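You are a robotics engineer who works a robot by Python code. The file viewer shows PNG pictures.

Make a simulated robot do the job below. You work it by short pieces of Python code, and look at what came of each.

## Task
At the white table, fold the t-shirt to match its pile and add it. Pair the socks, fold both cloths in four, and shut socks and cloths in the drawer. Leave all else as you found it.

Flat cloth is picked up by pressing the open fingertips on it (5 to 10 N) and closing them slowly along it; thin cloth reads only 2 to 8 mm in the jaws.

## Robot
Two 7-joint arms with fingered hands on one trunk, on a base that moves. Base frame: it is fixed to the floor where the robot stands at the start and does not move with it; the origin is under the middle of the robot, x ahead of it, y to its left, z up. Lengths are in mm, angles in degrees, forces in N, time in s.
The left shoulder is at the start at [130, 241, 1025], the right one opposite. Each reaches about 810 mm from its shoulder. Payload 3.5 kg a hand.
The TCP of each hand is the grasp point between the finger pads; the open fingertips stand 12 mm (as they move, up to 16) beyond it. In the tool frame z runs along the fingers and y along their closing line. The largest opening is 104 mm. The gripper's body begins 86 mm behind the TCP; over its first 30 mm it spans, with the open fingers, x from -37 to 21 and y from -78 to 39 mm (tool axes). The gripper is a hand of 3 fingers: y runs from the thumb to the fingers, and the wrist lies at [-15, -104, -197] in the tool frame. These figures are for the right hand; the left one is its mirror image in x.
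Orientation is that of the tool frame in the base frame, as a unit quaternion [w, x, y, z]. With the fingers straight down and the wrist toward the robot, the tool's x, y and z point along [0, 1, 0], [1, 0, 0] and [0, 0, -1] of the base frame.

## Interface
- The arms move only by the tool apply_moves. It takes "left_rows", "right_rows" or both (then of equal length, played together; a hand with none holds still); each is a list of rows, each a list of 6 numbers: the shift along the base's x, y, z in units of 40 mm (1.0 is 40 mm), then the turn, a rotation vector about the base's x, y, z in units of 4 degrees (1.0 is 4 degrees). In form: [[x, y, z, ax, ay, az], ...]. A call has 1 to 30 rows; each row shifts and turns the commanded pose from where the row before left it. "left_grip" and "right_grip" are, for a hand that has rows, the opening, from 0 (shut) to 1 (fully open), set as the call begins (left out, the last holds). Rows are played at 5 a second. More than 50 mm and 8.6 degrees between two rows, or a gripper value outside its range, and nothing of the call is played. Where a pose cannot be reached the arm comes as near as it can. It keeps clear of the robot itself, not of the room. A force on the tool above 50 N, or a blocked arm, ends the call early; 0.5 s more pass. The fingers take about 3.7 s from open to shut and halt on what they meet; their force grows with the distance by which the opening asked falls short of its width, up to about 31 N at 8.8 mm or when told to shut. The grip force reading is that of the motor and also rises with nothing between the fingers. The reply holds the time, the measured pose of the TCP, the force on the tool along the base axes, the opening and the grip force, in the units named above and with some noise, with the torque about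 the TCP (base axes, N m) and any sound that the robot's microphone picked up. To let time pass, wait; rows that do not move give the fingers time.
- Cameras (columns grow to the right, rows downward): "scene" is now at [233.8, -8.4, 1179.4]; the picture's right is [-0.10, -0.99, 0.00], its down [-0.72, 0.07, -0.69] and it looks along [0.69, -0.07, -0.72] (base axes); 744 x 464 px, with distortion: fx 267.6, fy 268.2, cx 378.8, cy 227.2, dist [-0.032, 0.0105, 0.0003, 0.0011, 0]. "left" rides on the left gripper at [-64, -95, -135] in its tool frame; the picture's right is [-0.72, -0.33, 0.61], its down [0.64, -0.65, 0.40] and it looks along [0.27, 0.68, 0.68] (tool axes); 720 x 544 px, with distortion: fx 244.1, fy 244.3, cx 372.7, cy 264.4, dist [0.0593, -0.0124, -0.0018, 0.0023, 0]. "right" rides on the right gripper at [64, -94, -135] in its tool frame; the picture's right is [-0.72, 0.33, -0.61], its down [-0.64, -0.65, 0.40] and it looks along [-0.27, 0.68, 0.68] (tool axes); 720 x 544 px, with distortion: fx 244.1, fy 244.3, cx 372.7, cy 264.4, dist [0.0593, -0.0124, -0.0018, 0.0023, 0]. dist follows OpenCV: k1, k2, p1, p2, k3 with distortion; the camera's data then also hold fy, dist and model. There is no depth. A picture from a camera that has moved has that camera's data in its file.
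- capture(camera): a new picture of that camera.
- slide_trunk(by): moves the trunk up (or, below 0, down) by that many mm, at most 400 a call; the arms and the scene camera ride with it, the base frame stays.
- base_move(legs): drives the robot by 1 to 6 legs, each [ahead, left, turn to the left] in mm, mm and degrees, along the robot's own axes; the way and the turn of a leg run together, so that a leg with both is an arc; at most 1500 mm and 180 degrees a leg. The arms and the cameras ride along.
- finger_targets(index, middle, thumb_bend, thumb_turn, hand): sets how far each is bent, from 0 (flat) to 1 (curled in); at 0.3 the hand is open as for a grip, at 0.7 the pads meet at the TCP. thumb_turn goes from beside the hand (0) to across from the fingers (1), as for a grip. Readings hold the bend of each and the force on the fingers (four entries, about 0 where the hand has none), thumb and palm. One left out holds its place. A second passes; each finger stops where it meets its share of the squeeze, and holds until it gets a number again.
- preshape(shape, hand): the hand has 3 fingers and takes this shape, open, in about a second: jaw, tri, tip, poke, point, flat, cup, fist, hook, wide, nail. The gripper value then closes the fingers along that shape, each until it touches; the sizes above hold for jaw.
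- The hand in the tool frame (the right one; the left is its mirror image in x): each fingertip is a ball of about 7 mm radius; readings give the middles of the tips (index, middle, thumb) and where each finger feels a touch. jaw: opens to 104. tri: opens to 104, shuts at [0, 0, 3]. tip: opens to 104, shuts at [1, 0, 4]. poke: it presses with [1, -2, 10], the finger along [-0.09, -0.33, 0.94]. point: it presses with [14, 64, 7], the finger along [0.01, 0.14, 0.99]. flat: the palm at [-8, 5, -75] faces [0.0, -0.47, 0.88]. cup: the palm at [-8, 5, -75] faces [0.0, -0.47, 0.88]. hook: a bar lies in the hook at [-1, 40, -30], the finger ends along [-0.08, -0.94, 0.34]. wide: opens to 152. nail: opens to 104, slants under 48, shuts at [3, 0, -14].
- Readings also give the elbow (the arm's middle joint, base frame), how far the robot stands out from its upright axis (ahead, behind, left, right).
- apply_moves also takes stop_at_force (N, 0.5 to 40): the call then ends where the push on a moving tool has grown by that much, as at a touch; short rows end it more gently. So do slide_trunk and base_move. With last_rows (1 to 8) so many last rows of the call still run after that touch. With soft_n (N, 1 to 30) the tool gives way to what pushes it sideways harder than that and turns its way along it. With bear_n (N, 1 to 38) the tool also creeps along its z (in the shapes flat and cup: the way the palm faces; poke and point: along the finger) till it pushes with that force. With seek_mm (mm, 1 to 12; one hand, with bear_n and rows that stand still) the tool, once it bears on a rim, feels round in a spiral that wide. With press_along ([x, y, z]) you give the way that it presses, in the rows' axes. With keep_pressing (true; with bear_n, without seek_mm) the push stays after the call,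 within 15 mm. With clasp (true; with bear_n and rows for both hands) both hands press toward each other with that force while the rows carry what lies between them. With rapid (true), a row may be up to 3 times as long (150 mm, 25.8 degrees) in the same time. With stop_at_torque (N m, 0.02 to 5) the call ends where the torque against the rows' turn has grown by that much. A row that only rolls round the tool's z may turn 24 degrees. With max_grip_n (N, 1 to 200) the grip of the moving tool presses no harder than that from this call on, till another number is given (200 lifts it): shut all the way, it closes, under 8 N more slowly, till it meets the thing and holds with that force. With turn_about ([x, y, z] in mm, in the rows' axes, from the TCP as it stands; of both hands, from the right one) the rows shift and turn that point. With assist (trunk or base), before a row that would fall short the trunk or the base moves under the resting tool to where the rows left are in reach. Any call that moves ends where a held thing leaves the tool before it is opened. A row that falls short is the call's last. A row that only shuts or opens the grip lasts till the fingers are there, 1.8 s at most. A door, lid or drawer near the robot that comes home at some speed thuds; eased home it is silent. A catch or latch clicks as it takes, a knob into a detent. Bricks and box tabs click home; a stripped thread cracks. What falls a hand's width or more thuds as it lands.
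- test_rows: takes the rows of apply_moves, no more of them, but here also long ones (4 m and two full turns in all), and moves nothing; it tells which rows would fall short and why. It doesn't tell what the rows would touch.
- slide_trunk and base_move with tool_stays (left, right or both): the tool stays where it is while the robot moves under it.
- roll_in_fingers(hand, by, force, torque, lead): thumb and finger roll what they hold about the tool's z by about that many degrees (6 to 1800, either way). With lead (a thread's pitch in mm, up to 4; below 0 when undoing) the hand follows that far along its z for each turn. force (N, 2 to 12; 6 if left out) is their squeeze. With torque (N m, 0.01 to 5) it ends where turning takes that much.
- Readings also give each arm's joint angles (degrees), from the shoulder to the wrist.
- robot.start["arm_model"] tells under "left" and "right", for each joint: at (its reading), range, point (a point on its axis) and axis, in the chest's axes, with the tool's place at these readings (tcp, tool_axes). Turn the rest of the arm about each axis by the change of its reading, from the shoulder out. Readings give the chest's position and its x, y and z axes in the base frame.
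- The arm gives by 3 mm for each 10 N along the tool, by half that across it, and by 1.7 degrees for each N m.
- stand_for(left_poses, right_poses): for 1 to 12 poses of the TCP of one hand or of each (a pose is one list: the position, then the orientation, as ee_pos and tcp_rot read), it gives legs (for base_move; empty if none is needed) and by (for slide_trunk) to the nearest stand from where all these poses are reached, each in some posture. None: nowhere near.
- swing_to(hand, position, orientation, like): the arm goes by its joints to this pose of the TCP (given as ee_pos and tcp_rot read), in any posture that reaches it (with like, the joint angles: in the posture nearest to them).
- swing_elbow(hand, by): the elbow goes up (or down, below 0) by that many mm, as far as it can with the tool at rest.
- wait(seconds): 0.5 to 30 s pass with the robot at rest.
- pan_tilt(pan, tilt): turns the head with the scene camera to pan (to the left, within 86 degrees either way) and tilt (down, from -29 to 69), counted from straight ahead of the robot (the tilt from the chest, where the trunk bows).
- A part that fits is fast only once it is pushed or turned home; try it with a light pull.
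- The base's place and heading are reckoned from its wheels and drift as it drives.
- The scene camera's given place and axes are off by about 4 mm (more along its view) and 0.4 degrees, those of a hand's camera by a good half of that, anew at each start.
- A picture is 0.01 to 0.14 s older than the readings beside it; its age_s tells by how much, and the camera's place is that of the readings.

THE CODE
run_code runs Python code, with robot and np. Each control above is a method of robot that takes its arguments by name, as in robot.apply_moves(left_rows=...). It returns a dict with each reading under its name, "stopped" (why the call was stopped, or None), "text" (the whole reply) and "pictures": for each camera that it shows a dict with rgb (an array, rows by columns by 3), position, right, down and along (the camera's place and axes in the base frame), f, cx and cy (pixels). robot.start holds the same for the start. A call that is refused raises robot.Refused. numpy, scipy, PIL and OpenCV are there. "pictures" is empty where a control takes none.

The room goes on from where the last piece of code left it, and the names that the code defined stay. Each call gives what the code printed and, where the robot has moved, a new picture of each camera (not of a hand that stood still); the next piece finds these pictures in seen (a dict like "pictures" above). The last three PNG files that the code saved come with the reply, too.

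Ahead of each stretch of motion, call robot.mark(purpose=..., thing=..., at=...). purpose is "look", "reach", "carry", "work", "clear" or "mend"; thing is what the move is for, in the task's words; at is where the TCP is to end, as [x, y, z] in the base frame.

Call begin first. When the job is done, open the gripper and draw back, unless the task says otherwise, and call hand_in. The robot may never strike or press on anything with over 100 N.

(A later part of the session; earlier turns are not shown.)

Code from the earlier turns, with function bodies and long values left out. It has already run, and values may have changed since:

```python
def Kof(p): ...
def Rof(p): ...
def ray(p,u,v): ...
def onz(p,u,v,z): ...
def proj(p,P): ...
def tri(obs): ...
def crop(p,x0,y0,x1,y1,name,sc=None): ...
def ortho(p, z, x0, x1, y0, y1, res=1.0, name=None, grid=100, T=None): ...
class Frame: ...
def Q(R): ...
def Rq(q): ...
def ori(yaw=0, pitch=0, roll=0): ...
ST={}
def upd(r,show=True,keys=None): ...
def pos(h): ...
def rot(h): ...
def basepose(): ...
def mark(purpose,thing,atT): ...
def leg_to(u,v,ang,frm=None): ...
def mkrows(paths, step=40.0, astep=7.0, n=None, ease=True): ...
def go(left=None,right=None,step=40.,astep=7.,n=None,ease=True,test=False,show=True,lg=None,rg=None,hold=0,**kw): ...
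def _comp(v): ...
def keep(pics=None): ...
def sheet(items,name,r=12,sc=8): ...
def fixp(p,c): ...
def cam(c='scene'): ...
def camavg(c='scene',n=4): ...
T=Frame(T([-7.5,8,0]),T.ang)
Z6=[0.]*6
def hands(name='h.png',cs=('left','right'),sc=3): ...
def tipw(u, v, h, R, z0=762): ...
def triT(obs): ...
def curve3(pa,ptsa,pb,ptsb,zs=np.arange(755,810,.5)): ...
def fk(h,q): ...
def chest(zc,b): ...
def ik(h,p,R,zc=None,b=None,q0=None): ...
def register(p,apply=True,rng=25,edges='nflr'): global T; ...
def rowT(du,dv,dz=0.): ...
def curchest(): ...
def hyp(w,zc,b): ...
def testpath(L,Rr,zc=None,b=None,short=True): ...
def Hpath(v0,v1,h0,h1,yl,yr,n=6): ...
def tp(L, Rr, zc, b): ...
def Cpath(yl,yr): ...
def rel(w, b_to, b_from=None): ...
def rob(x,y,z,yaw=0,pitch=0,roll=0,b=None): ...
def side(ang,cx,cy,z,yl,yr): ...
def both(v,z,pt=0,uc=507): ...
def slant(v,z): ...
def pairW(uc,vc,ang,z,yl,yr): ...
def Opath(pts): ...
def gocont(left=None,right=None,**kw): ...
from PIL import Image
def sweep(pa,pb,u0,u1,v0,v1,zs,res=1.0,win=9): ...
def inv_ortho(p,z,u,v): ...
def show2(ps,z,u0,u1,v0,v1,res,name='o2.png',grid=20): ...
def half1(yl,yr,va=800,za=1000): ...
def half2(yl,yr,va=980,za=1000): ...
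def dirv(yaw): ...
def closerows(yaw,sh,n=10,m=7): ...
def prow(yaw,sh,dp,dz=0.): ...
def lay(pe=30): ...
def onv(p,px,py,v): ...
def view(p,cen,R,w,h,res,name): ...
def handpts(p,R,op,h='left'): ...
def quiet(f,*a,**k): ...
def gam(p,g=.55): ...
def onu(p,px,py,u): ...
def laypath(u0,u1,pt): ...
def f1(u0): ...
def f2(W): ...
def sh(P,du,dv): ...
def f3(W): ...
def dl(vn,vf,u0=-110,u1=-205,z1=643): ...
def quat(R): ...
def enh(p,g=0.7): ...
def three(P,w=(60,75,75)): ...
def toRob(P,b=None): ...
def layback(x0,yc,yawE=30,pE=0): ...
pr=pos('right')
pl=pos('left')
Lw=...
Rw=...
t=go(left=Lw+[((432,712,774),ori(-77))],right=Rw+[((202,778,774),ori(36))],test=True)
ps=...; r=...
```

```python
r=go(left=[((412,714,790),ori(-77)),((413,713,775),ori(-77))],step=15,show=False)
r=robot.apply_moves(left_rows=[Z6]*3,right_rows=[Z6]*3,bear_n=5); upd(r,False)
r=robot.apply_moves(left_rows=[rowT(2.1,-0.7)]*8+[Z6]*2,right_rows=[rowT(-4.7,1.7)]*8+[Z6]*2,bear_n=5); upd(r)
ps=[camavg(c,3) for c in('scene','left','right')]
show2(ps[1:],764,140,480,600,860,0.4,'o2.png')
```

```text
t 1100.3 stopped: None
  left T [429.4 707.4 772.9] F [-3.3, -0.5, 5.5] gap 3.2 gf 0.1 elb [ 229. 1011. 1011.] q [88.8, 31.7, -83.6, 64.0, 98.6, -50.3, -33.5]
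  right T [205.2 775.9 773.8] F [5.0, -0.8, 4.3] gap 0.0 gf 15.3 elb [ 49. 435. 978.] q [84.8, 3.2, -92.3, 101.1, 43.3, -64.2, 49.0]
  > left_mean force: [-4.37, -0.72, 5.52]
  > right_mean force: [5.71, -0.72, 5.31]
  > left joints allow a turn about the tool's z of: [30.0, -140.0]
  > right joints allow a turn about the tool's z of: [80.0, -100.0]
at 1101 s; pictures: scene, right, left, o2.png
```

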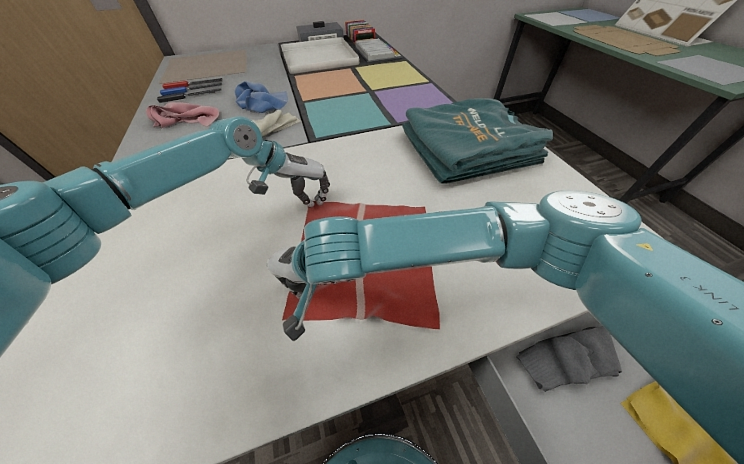

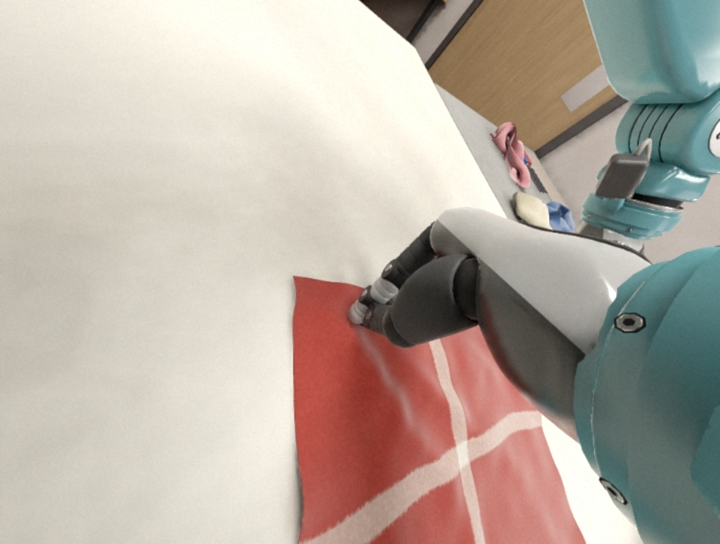

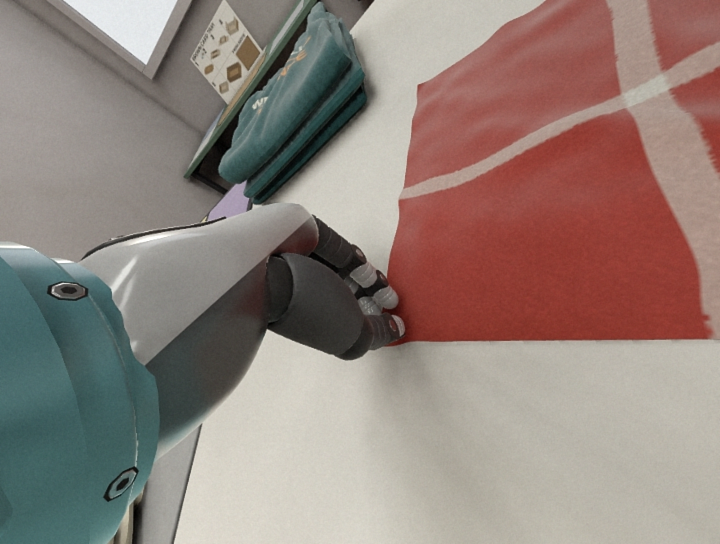

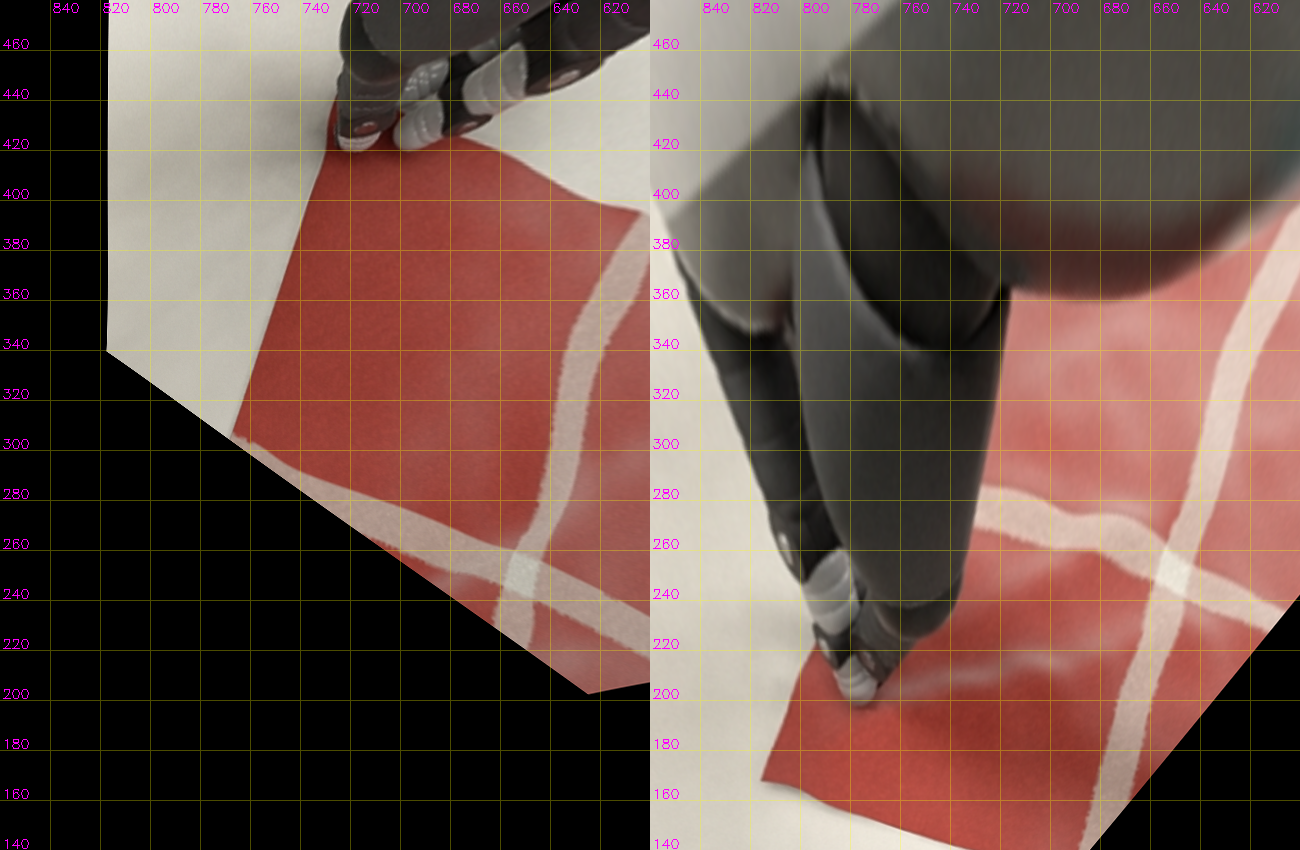

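```python
pl,pr=pos('left'),pos('right')
Lw=[(pl+[-1,0,14],ori(-77)),((395,722,815),ori(-62)),((330,745,822),ori(-35)),((297,750,815),ori(-23))]
Rw=[(pr+[1,0,14],ori(36)),((205,725,818),ori(24)),((203,590,825),ori(-8)),((206,536,815),ori(-23))]
t=go(left=Lw,right=Rw,test=True)
if 'every row is in reach' in t['text']:
    mark('reach','red cloth',Rw[-1][0])
    r=go(left=Lw[:1],right=Rw[:1],step=15,show=False)
    r=go(left=Lw[1:],right=Rw[1:],step=35,lg=0.55,rg=0.55)
    ps=[camavg(c,3) for c in('scene','left','right')]
    show2(ps,763,40,480,440,860,0.8,'o2.png')
```

```text
TEST 12 every row is in reach
left fingertips at the last pose, as now bent (base frame): [[708.0, 301.0, 807.0], [710.0, 318.0, 807.0], [689.0, 309.0, 807.0]]
right fingertips at the last pose, as now bent (base frame): [[669.0, 80.0, 810.0], [676.0, 65.0, 807.0], [673.0, 72.0, 812.0]]
t 1106.6 stopped: None
  left T [297.1 750.  815.2] F [0.1, 0.6, -0.2] gap 55.1 gf 0.1 elb [ 213. 1085. 1030.] q [91.6, 46.5, -89.8, 124.0, 41.2, -78.4, 79.2]
  right T [205.9 536.1 815. ] F [1.4, 1.9, 1.0] gap 57.2 gf 0.0 elb [-20. 312. 991.] q [84.6, 30.1, -82.9, 121.0, 36.6, -96.2, 88.9]
  > left joints allow a turn about the tool's z of: [230.0, -100.0]
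  > right joints allow a turn about the tool's z of: [90.0, -240.0]
at 1107 s; pictures: scene, right, left, o2.png
```

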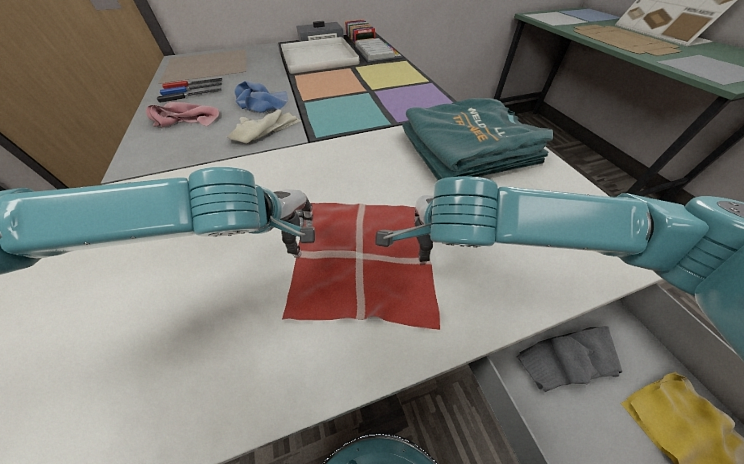

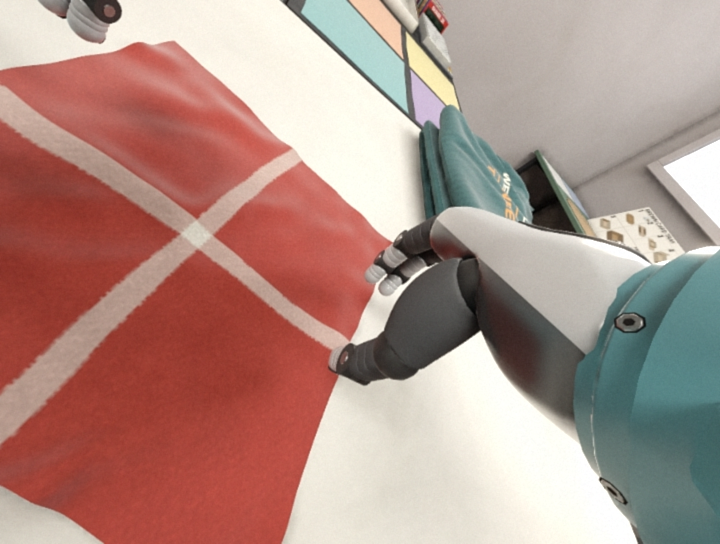

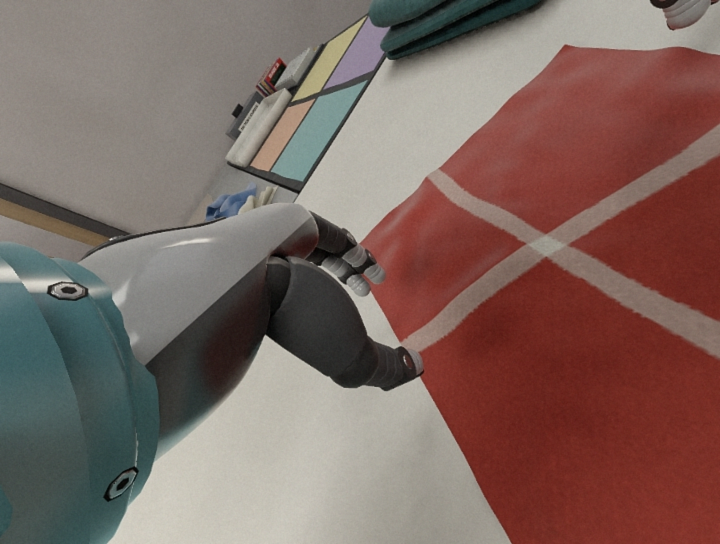

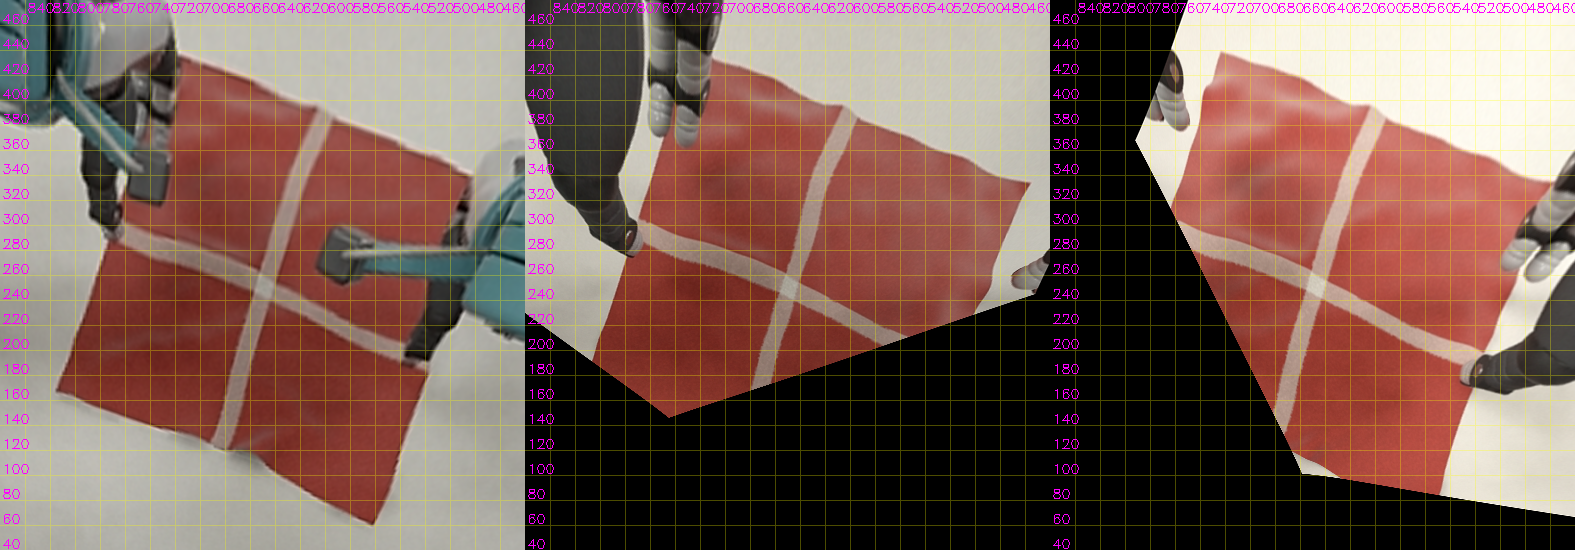

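```python
a=ortho(ps[1],763,250,350,700,800,0.15,T=T,grid=10); b=ortho(ps[2],763,155,255,490,590,0.15,T=T,grid=10)
Image.fromarray(np.hstack([a,b])).save('o2.png')
print(ST['left_fingertips'],ST['right_fingertips'])
```

```text
[[-6.3, 35.9, 4.7], [12.0, 34.6, 4.0], [0.1, -36.0, 3.1]] [[6.6, 36.2, 4.2], [-11.4, 35.5, 4.0], [-0.2, -37.1, 3.0]]
at 1107 s; pictures: o2.png
```

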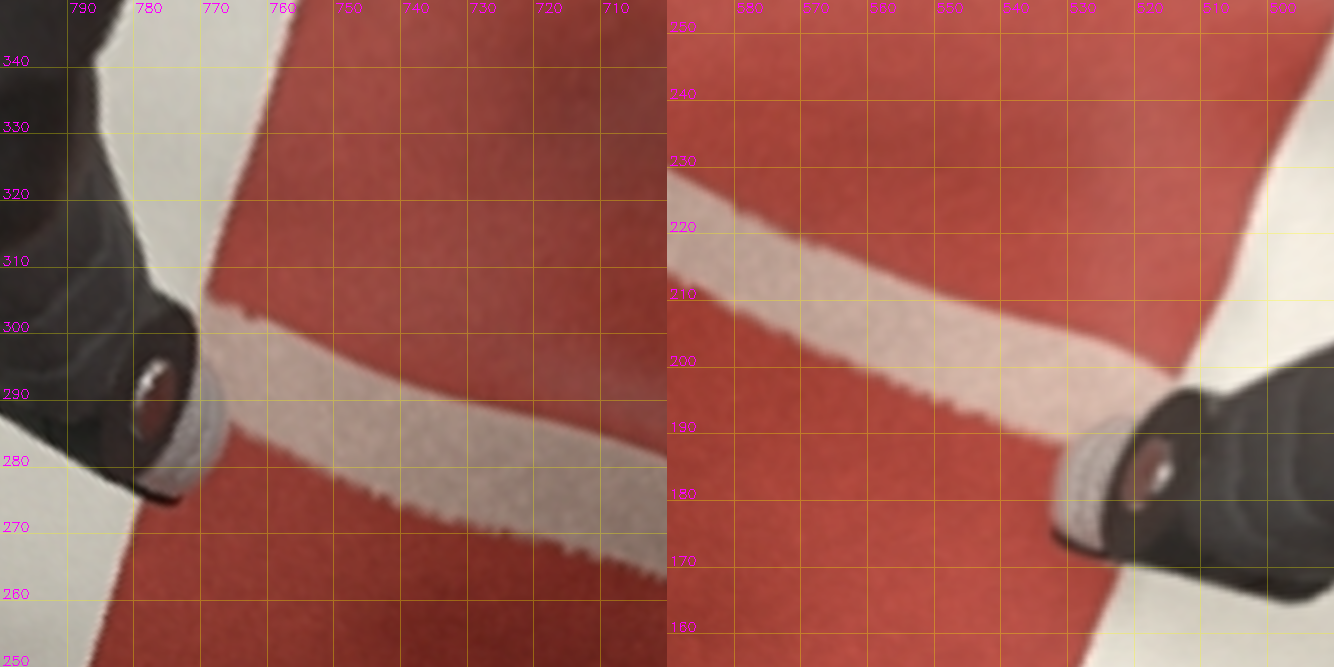

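```python
r=go(left=[((295,747,778),ori(-21))],right=[((206,537,778),ori(-21))],step=20,show=False)
r=robot.apply_moves(left_rows=[Z6]*4,right_rows=[Z6]*4,bear_n=7); upd(r)
r=robot.apply_moves(left_rows=[Z6]*12,right_rows=[Z6]*12,bear_n=7,left_grip=0,right_grip=0,max_grip_n=20); upd(r); print(r['left_fingertips'],r['right_fingertips'])
hands('h.png')
```

```text
t 1108.7 stopped: None
  left T [295.2 746.3 772. ] F [-1.0, 1.4, 7.6] gap 56.5 gf 0.2 elb [ 213. 1074. 1010.] q [87.7, 43.9, -94.0, 121.0, 34.3, -76.8, 83.5]
  right T [206.1 537.2 772.5] F [1.7, 1.0, 5.5] gap 57.2 gf 0.1 elb [-28. 313. 971.] q [80.6, 30.4, -86.8, 118.4, 30.7, -90.7, 87.6]
  > left_mean force: [-0.51, 1.03, 3.13]
  > left_touch: [-, -, [-3.8, -41.2, 11.9]]
  > right_mean force: [1.26, 1.23, 2.01]
  > left joints allow a turn about the tool's z of: [220.0, -100.0]
  > right joints allow a turn about the tool's z of: [90.0, -230.0]
t 1111.7 stopped: None
  left T [293.9 746.5 773.6] F [-3.2, 0.0, 9.8] gap 0.0 gf 8.0 elb [ 213. 1075. 1011.] q [87.9, 44.1, -93.7, 121.1, 35.0, -76.8, 83.2]
  right T [205.6 537.1 772.7] F [0.6, 2.2, 6.6] gap 0.0 gf 19.9 elb [-28. 313. 971.] q [80.5, 30.5, -86.6, 118.4, 30.9, -90.6, 87.4]
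  > left_mean force: [-1.02, 0.68, 7.49]
  > left_touch: [-, -, [-3.1, -16.5, 13.0]]
  > right_mean force: [0.58, 1.77, 6.87]
  > left joints allow a turn about the tool's z of: [220.0, -100.0]
  > right joints allow a turn about the tool's z of: [90.0, -230.0]
[[-6.4, 1.4, 4.2], [11.4, 0.9, 4.9], [0.5, -12.8, 4.9]] [[7.2, 0.0, 3.8], [-11.7, 2.1, 3.7], [-1.0, -11.0, 2.9]]
at 1112 s; pictures: scene, right, left, h.png
```

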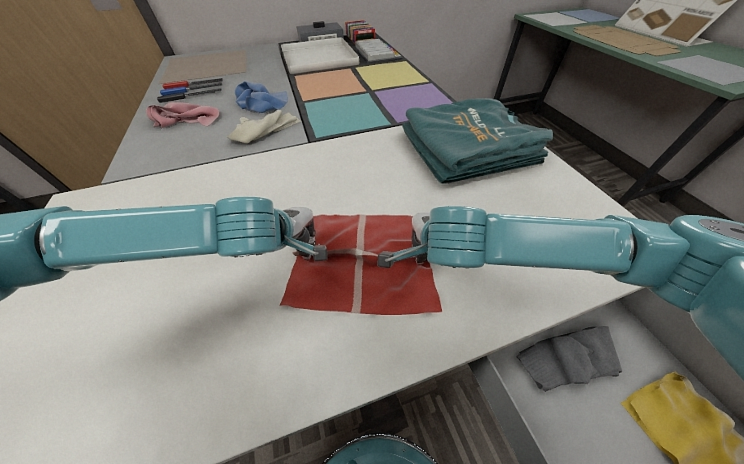

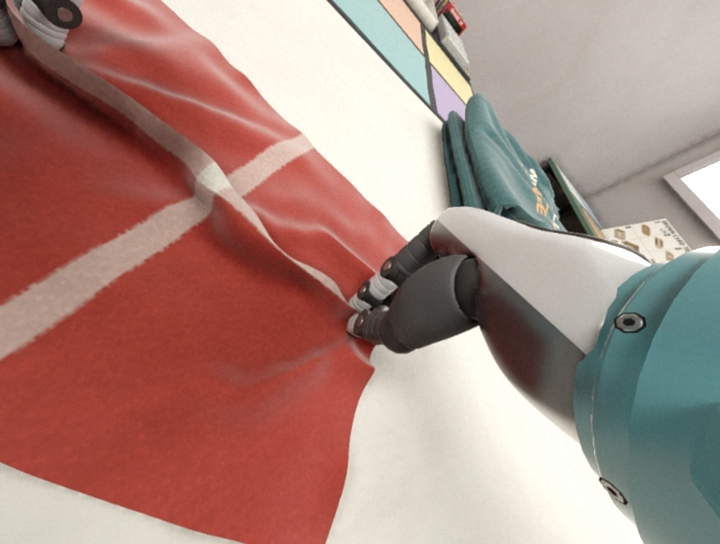

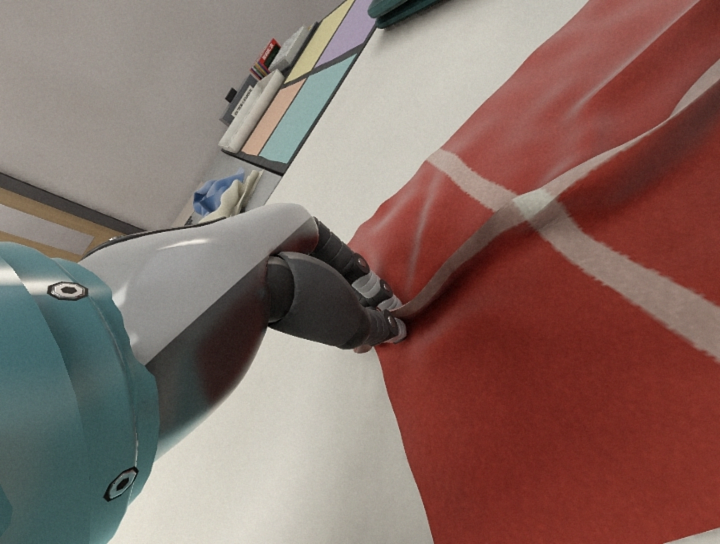

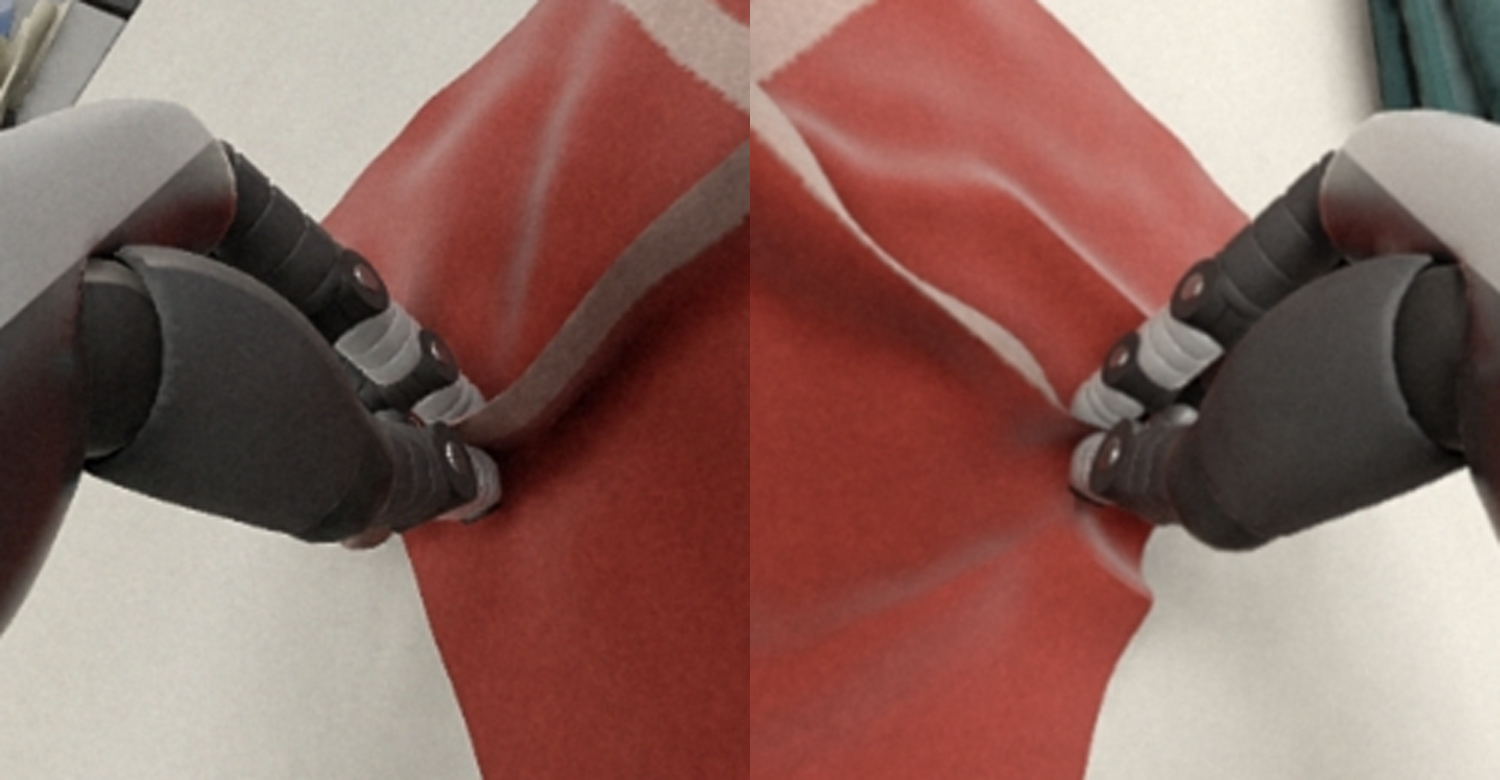

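```python
Lw=[rob(517,145,800,-1,0),rob(505,144,860,-4,0),rob(492,142,925,-10,0)]
Rw=[rob(505,-85,800,-1,0),rob(500,-91,860,4,0),rob(492,-96,925,10,0)]
t=go(left=Lw,right=Rw,test=True)
if 'every row is in reach' in t['text']:
    mark('work','red cloth',Rw[-1][0])
    r=gocont(left=Lw,right=Rw,step=22); print(r['left_fingertips'],r['right_fingertips'])
    ps=[camavg(c,1) for c in('scene','left','right')]
    crop(enh(ps[0]),250,160,490,300,'s.png')
```

```text
TEST 5 every row is in reach
left fingertips at the last pose, as now bent (base frame): [[669.0, 297.0, 917.0], [672.0, 313.0, 917.0], [660.0, 306.0, 917.0]]
right fingertips at the last pose, as now bent (base frame): [[660.0, 71.0, 919.0], [664.0, 52.0, 919.0], [650.0, 62.0, 920.0]]
t 1114.7 stopped: None
  left T [267.7 753.7 920.4] F [-0.1, -0.9, -0.7] gap 0.0 gf 20.3 elb [ 215. 1093. 1081.] q [103.5, 48.5, -80.6, 130.7, 60.7, -85.5, 71.9]
  right T [188.3 529.  922.1] F [0.9, 2.9, -0.1] gap 0.0 gf 19.6 elb [ -31.  286. 1047.] q [95.0, 35.9, -71.4, 127.3, 55.5, -96.4, 73.4]
  > left joints allow a turn about the tool's z of: [220.0, -110.0]
  > right joints allow a turn about the tool's z of: [140.0, -230.0]
[[-6.4, 1.4, 4.2], [9.3, 1.3, 3.6], [0.7, -10.4, 3.5]] [[7.2, 0.0, 3.8], [-12.5, 1.4, 4.2], [-1.1, -9.6, 3.2]]
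at 1115 s; pictures: scene, right, left, s.png
```

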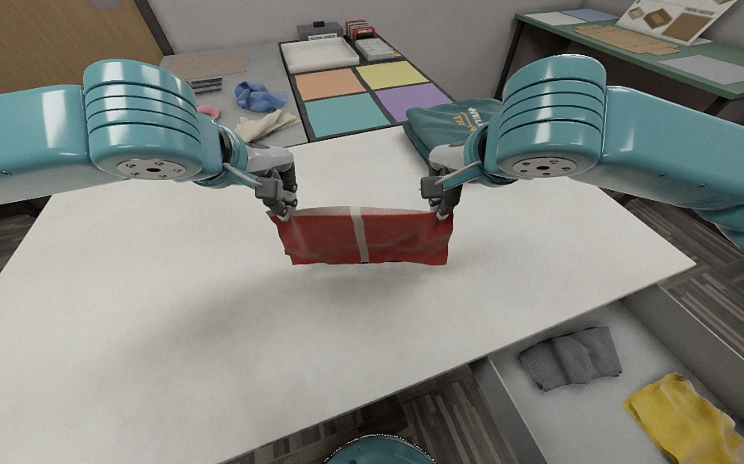

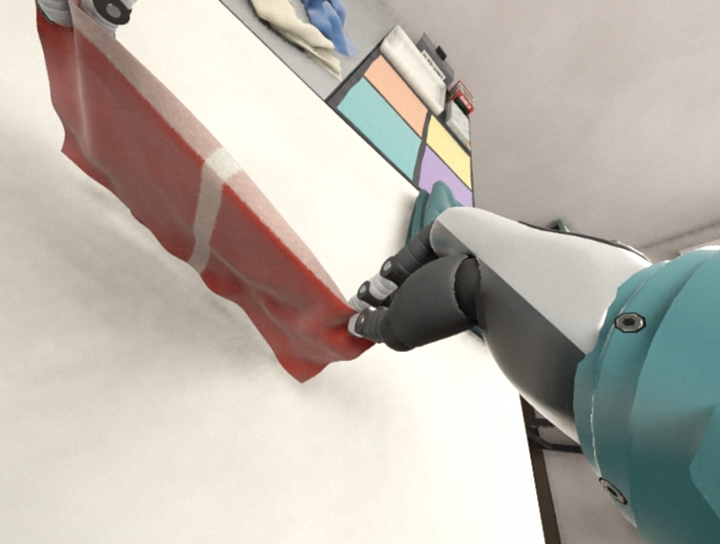

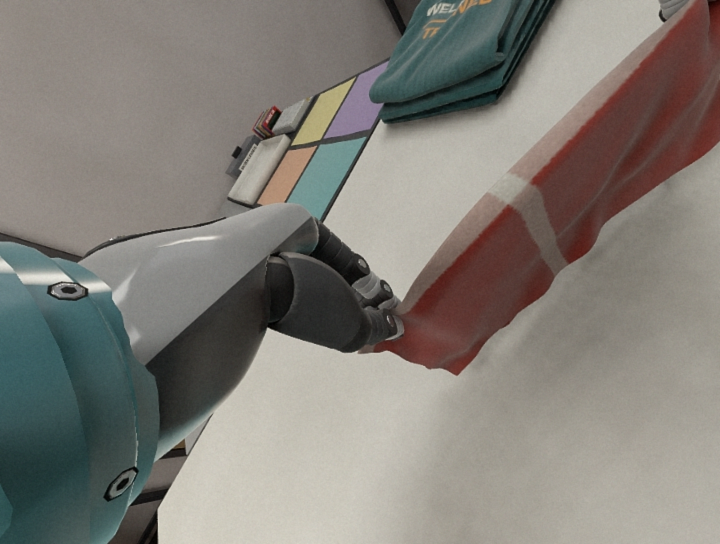

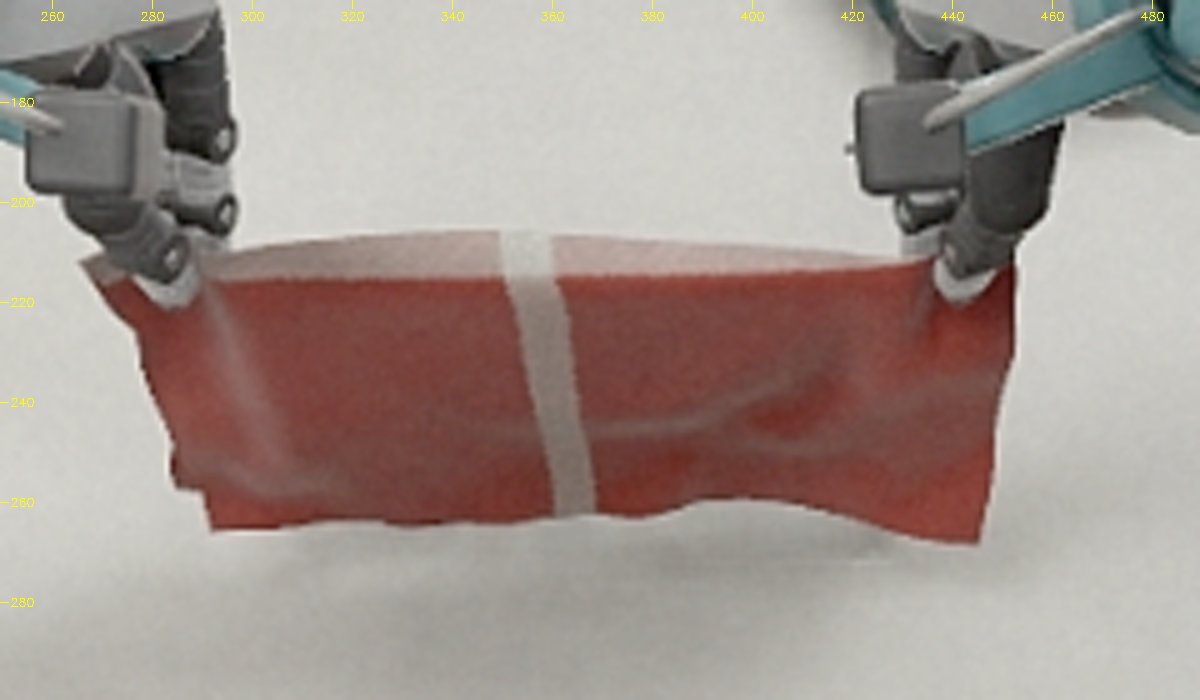

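```python
W=[(14,904),(55,890),(103,857),(139,813),(154,780)]
Lw=[rob(490+d,140,z,-10+6*i/4,0) for i,(d,z) in enumerate(W)]; Rw=[rob(490+d,-99,z,10-6*i/4,0) for i,(d,z) in enumerate(W)]
t=go(left=Lw,right=Rw,test=True)
if 'every row is in reach' in t['text']:
    mark('carry','red cloth',Rw[-1][0])
    r=gocont(left=Lw,right=Rw,step=18); print(r['left_fingertips'],r['right_fingertips'])
    ps=[camavg(c,3) for c in('scene','left','right')]
    show2(ps,764,150,480,440,820,0.75,'o2.png')
```

```text
TEST 7 every row is in reach
left fingertips at the last pose, as now bent (base frame): [[822.0, 288.0, 776.0], [823.0, 303.0, 777.0], [812.0, 296.0, 776.0]]
right fingertips at the last pose, as now bent (base frame): [[813.0, 62.0, 777.0], [813.0, 43.0, 777.0], [803.0, 54.0, 778.0]]
t 1119.5 stopped: None
  left T [410.3 701.3 780.7] F [-0.4, -0.5, 0.4] gap 0.0 gf 19.8 elb [ 229. 1018. 1014.] q [90.0, 33.1, -88.6, 89.8, 45.4, -63.5, 62.4]
  right T [330.8 475.4 780.1] F [1.9, 2.5, 1.5] gap 0.0 gf 19.7 elb [ -4. 331. 987.] q [84.2, 25.3, -80.0, 86.2, 40.4, -70.3, 60.9]
  > left joints allow a turn about the tool's z of: [90.0, -100.0]
  > right joints allow a turn about the tool's z of: [90.0, -90.0]
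[[-6.6, 1.7, 3.6], [9.3, 1.3, 3.6], [0.9, -9.2, 3.8]] [[7.2, 0.0, 3.8], [-12.5, 1.4, 4.2], [-1.1, -9.6, 3.2]]
at 1120 s; pictures: scene, right, left, o2.png
```

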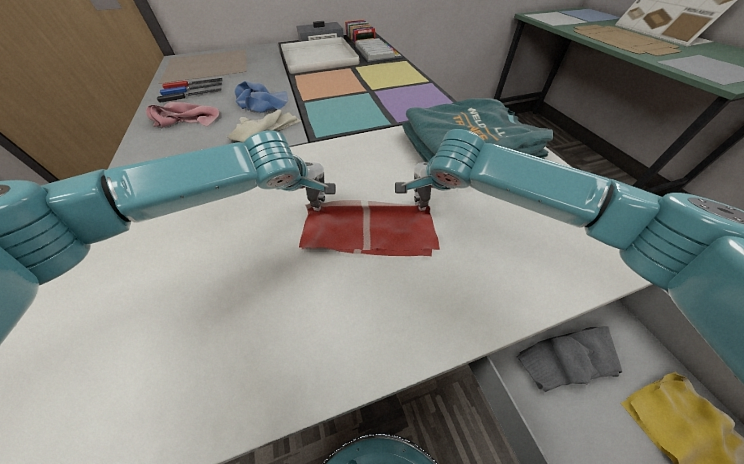

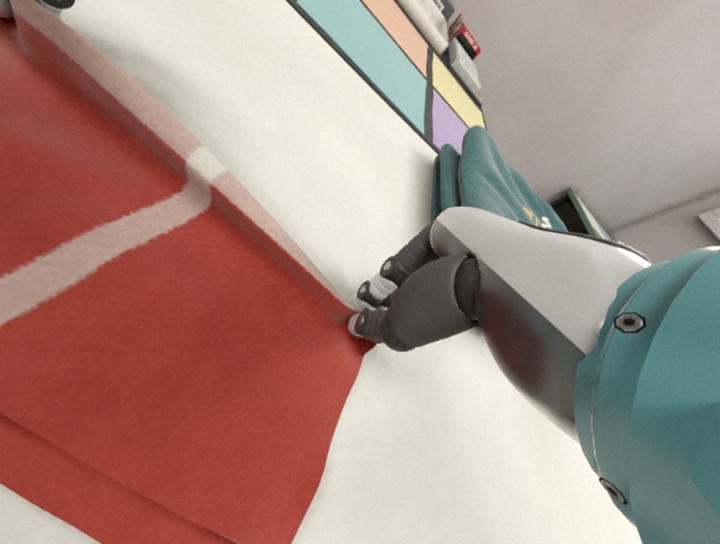

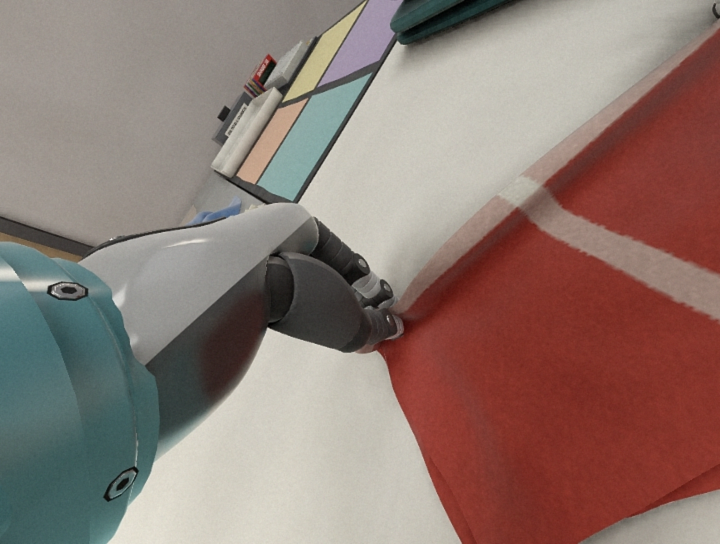

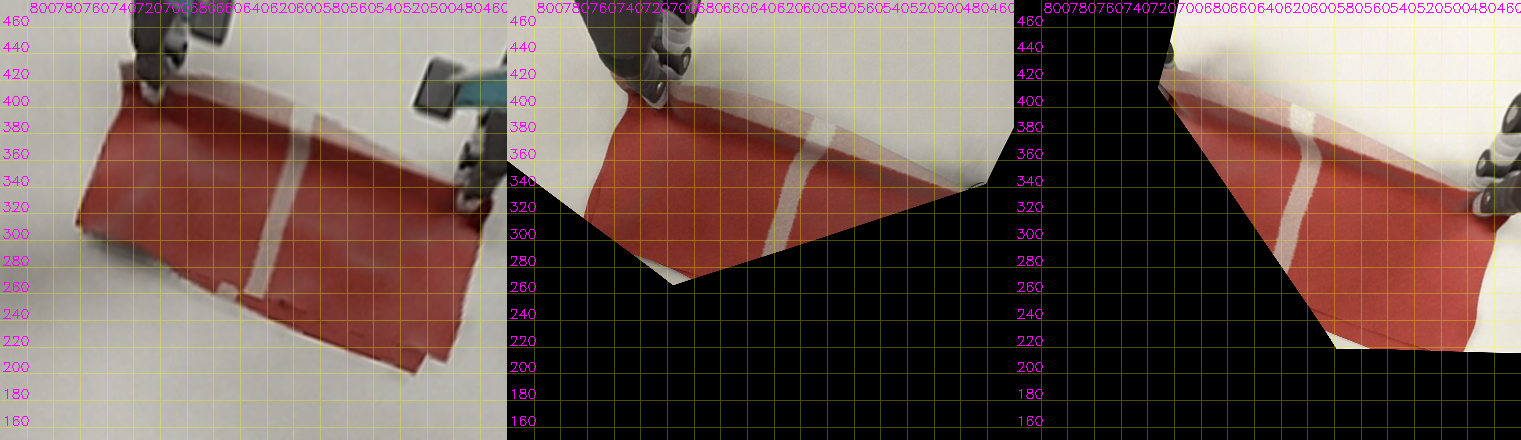

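```python
ps=[camavg(c,8) for c in('scene','left','right')]
crop(enh(ps[0],0.7),290,195,450,265,'s.png',sc=9); crop(enh(ps[1],0.6),340,330,720,544,'l.png'); crop(enh(ps[2],0.9),0,330,400,544,'r.png')
```

```text
at 1120 s; pictures: s.png, l.png, r.png
```

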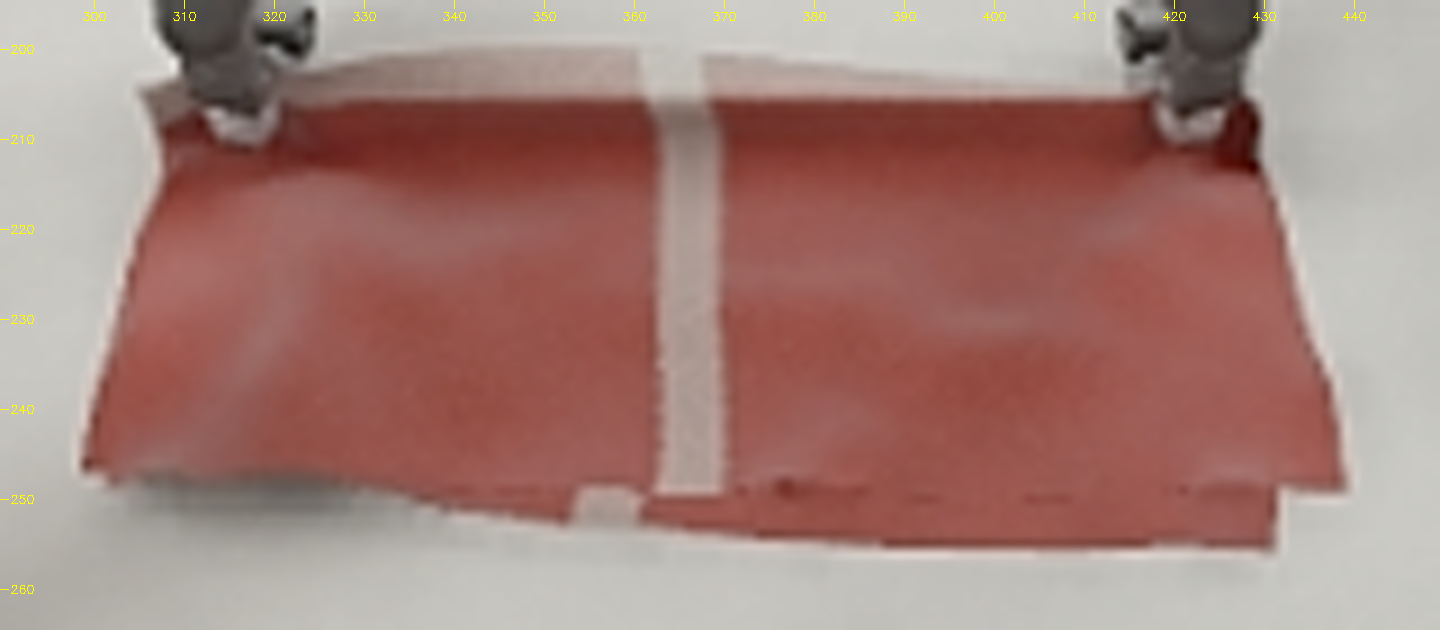

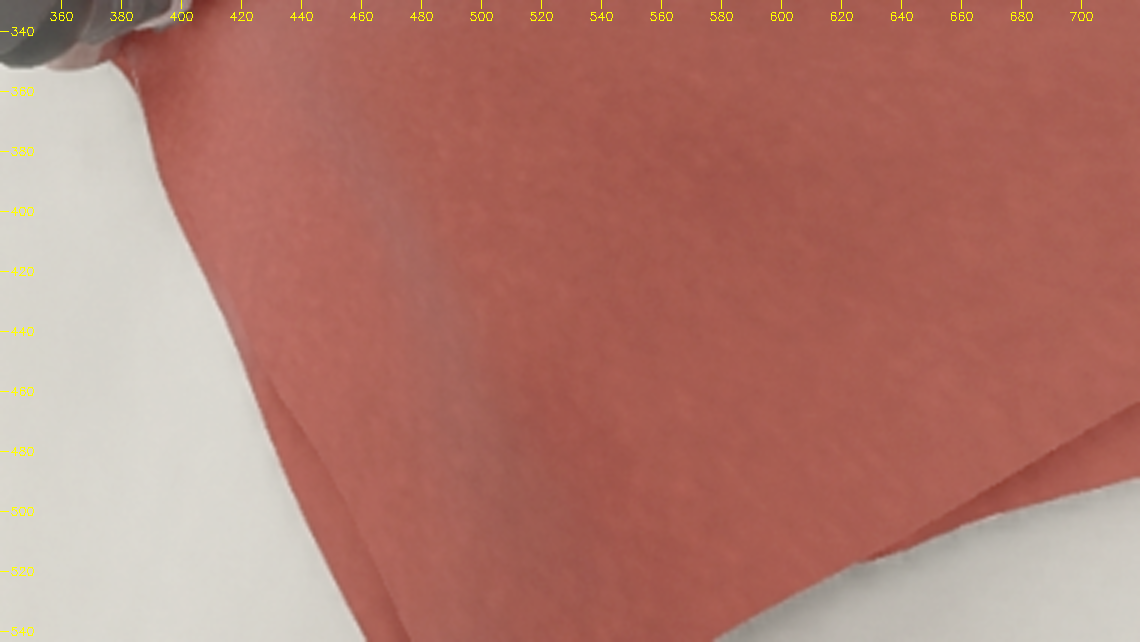

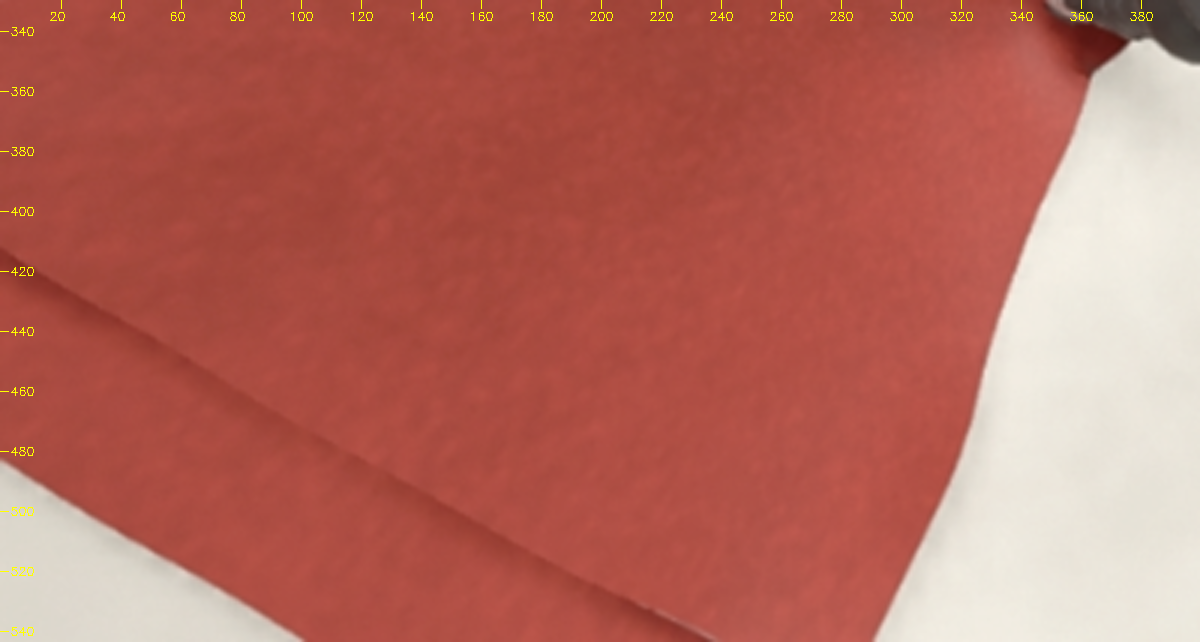

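```python
mark('clear','red cloth',rob(670,-99,830)[0])
r=robot.apply_moves(left_rows=[Z6]*3,right_rows=[Z6]*3,left_grip=0.2,right_grip=0.2); upd(r,False)
Lw=[rob(662,140,782,-4),rob(682,140,788,-4),rob(682,138,825,-12)]
Rw=[rob(662,-99,782,4),rob(682,-99,788,4),rob(680,-97,825,12)]
r=gocont(left=Lw,right=Rw,step=14)
ps=[camavg(c,5) for c in('scene','left','right')]
crop(enh(ps[0],0.7),290,185,450,265,'s.png',sc=9)
show2(ps,764,150,480,440,820,0.75,'o2.png')
```

```text
t 1122.8 stopped: None
  left T [445.5 686.6 824.5] F [-0.6, 0.4, -0.5] gap 22.7 gf 0.1 elb [ 235. 1003. 1038.] q [95.1, 30.5, -86.5, 79.6, 57.4, -58.6, 44.6]
  right T [365.4 465.2 825.2] F [1.0, 1.1, -0.4] gap 21.2 gf 0.2 elb [  10.  336. 1014.] q [90.0, 23.4, -78.2, 77.7, 50.0, -65.3, 45.7]
  > left joints allow a turn about the tool's z of: [70.0, -90.0]
  > right joints allow a turn about the tool's z of: [80.0, -70.0]
at 1123 s; pictures: scene, right, left, s.png, o2.png
```

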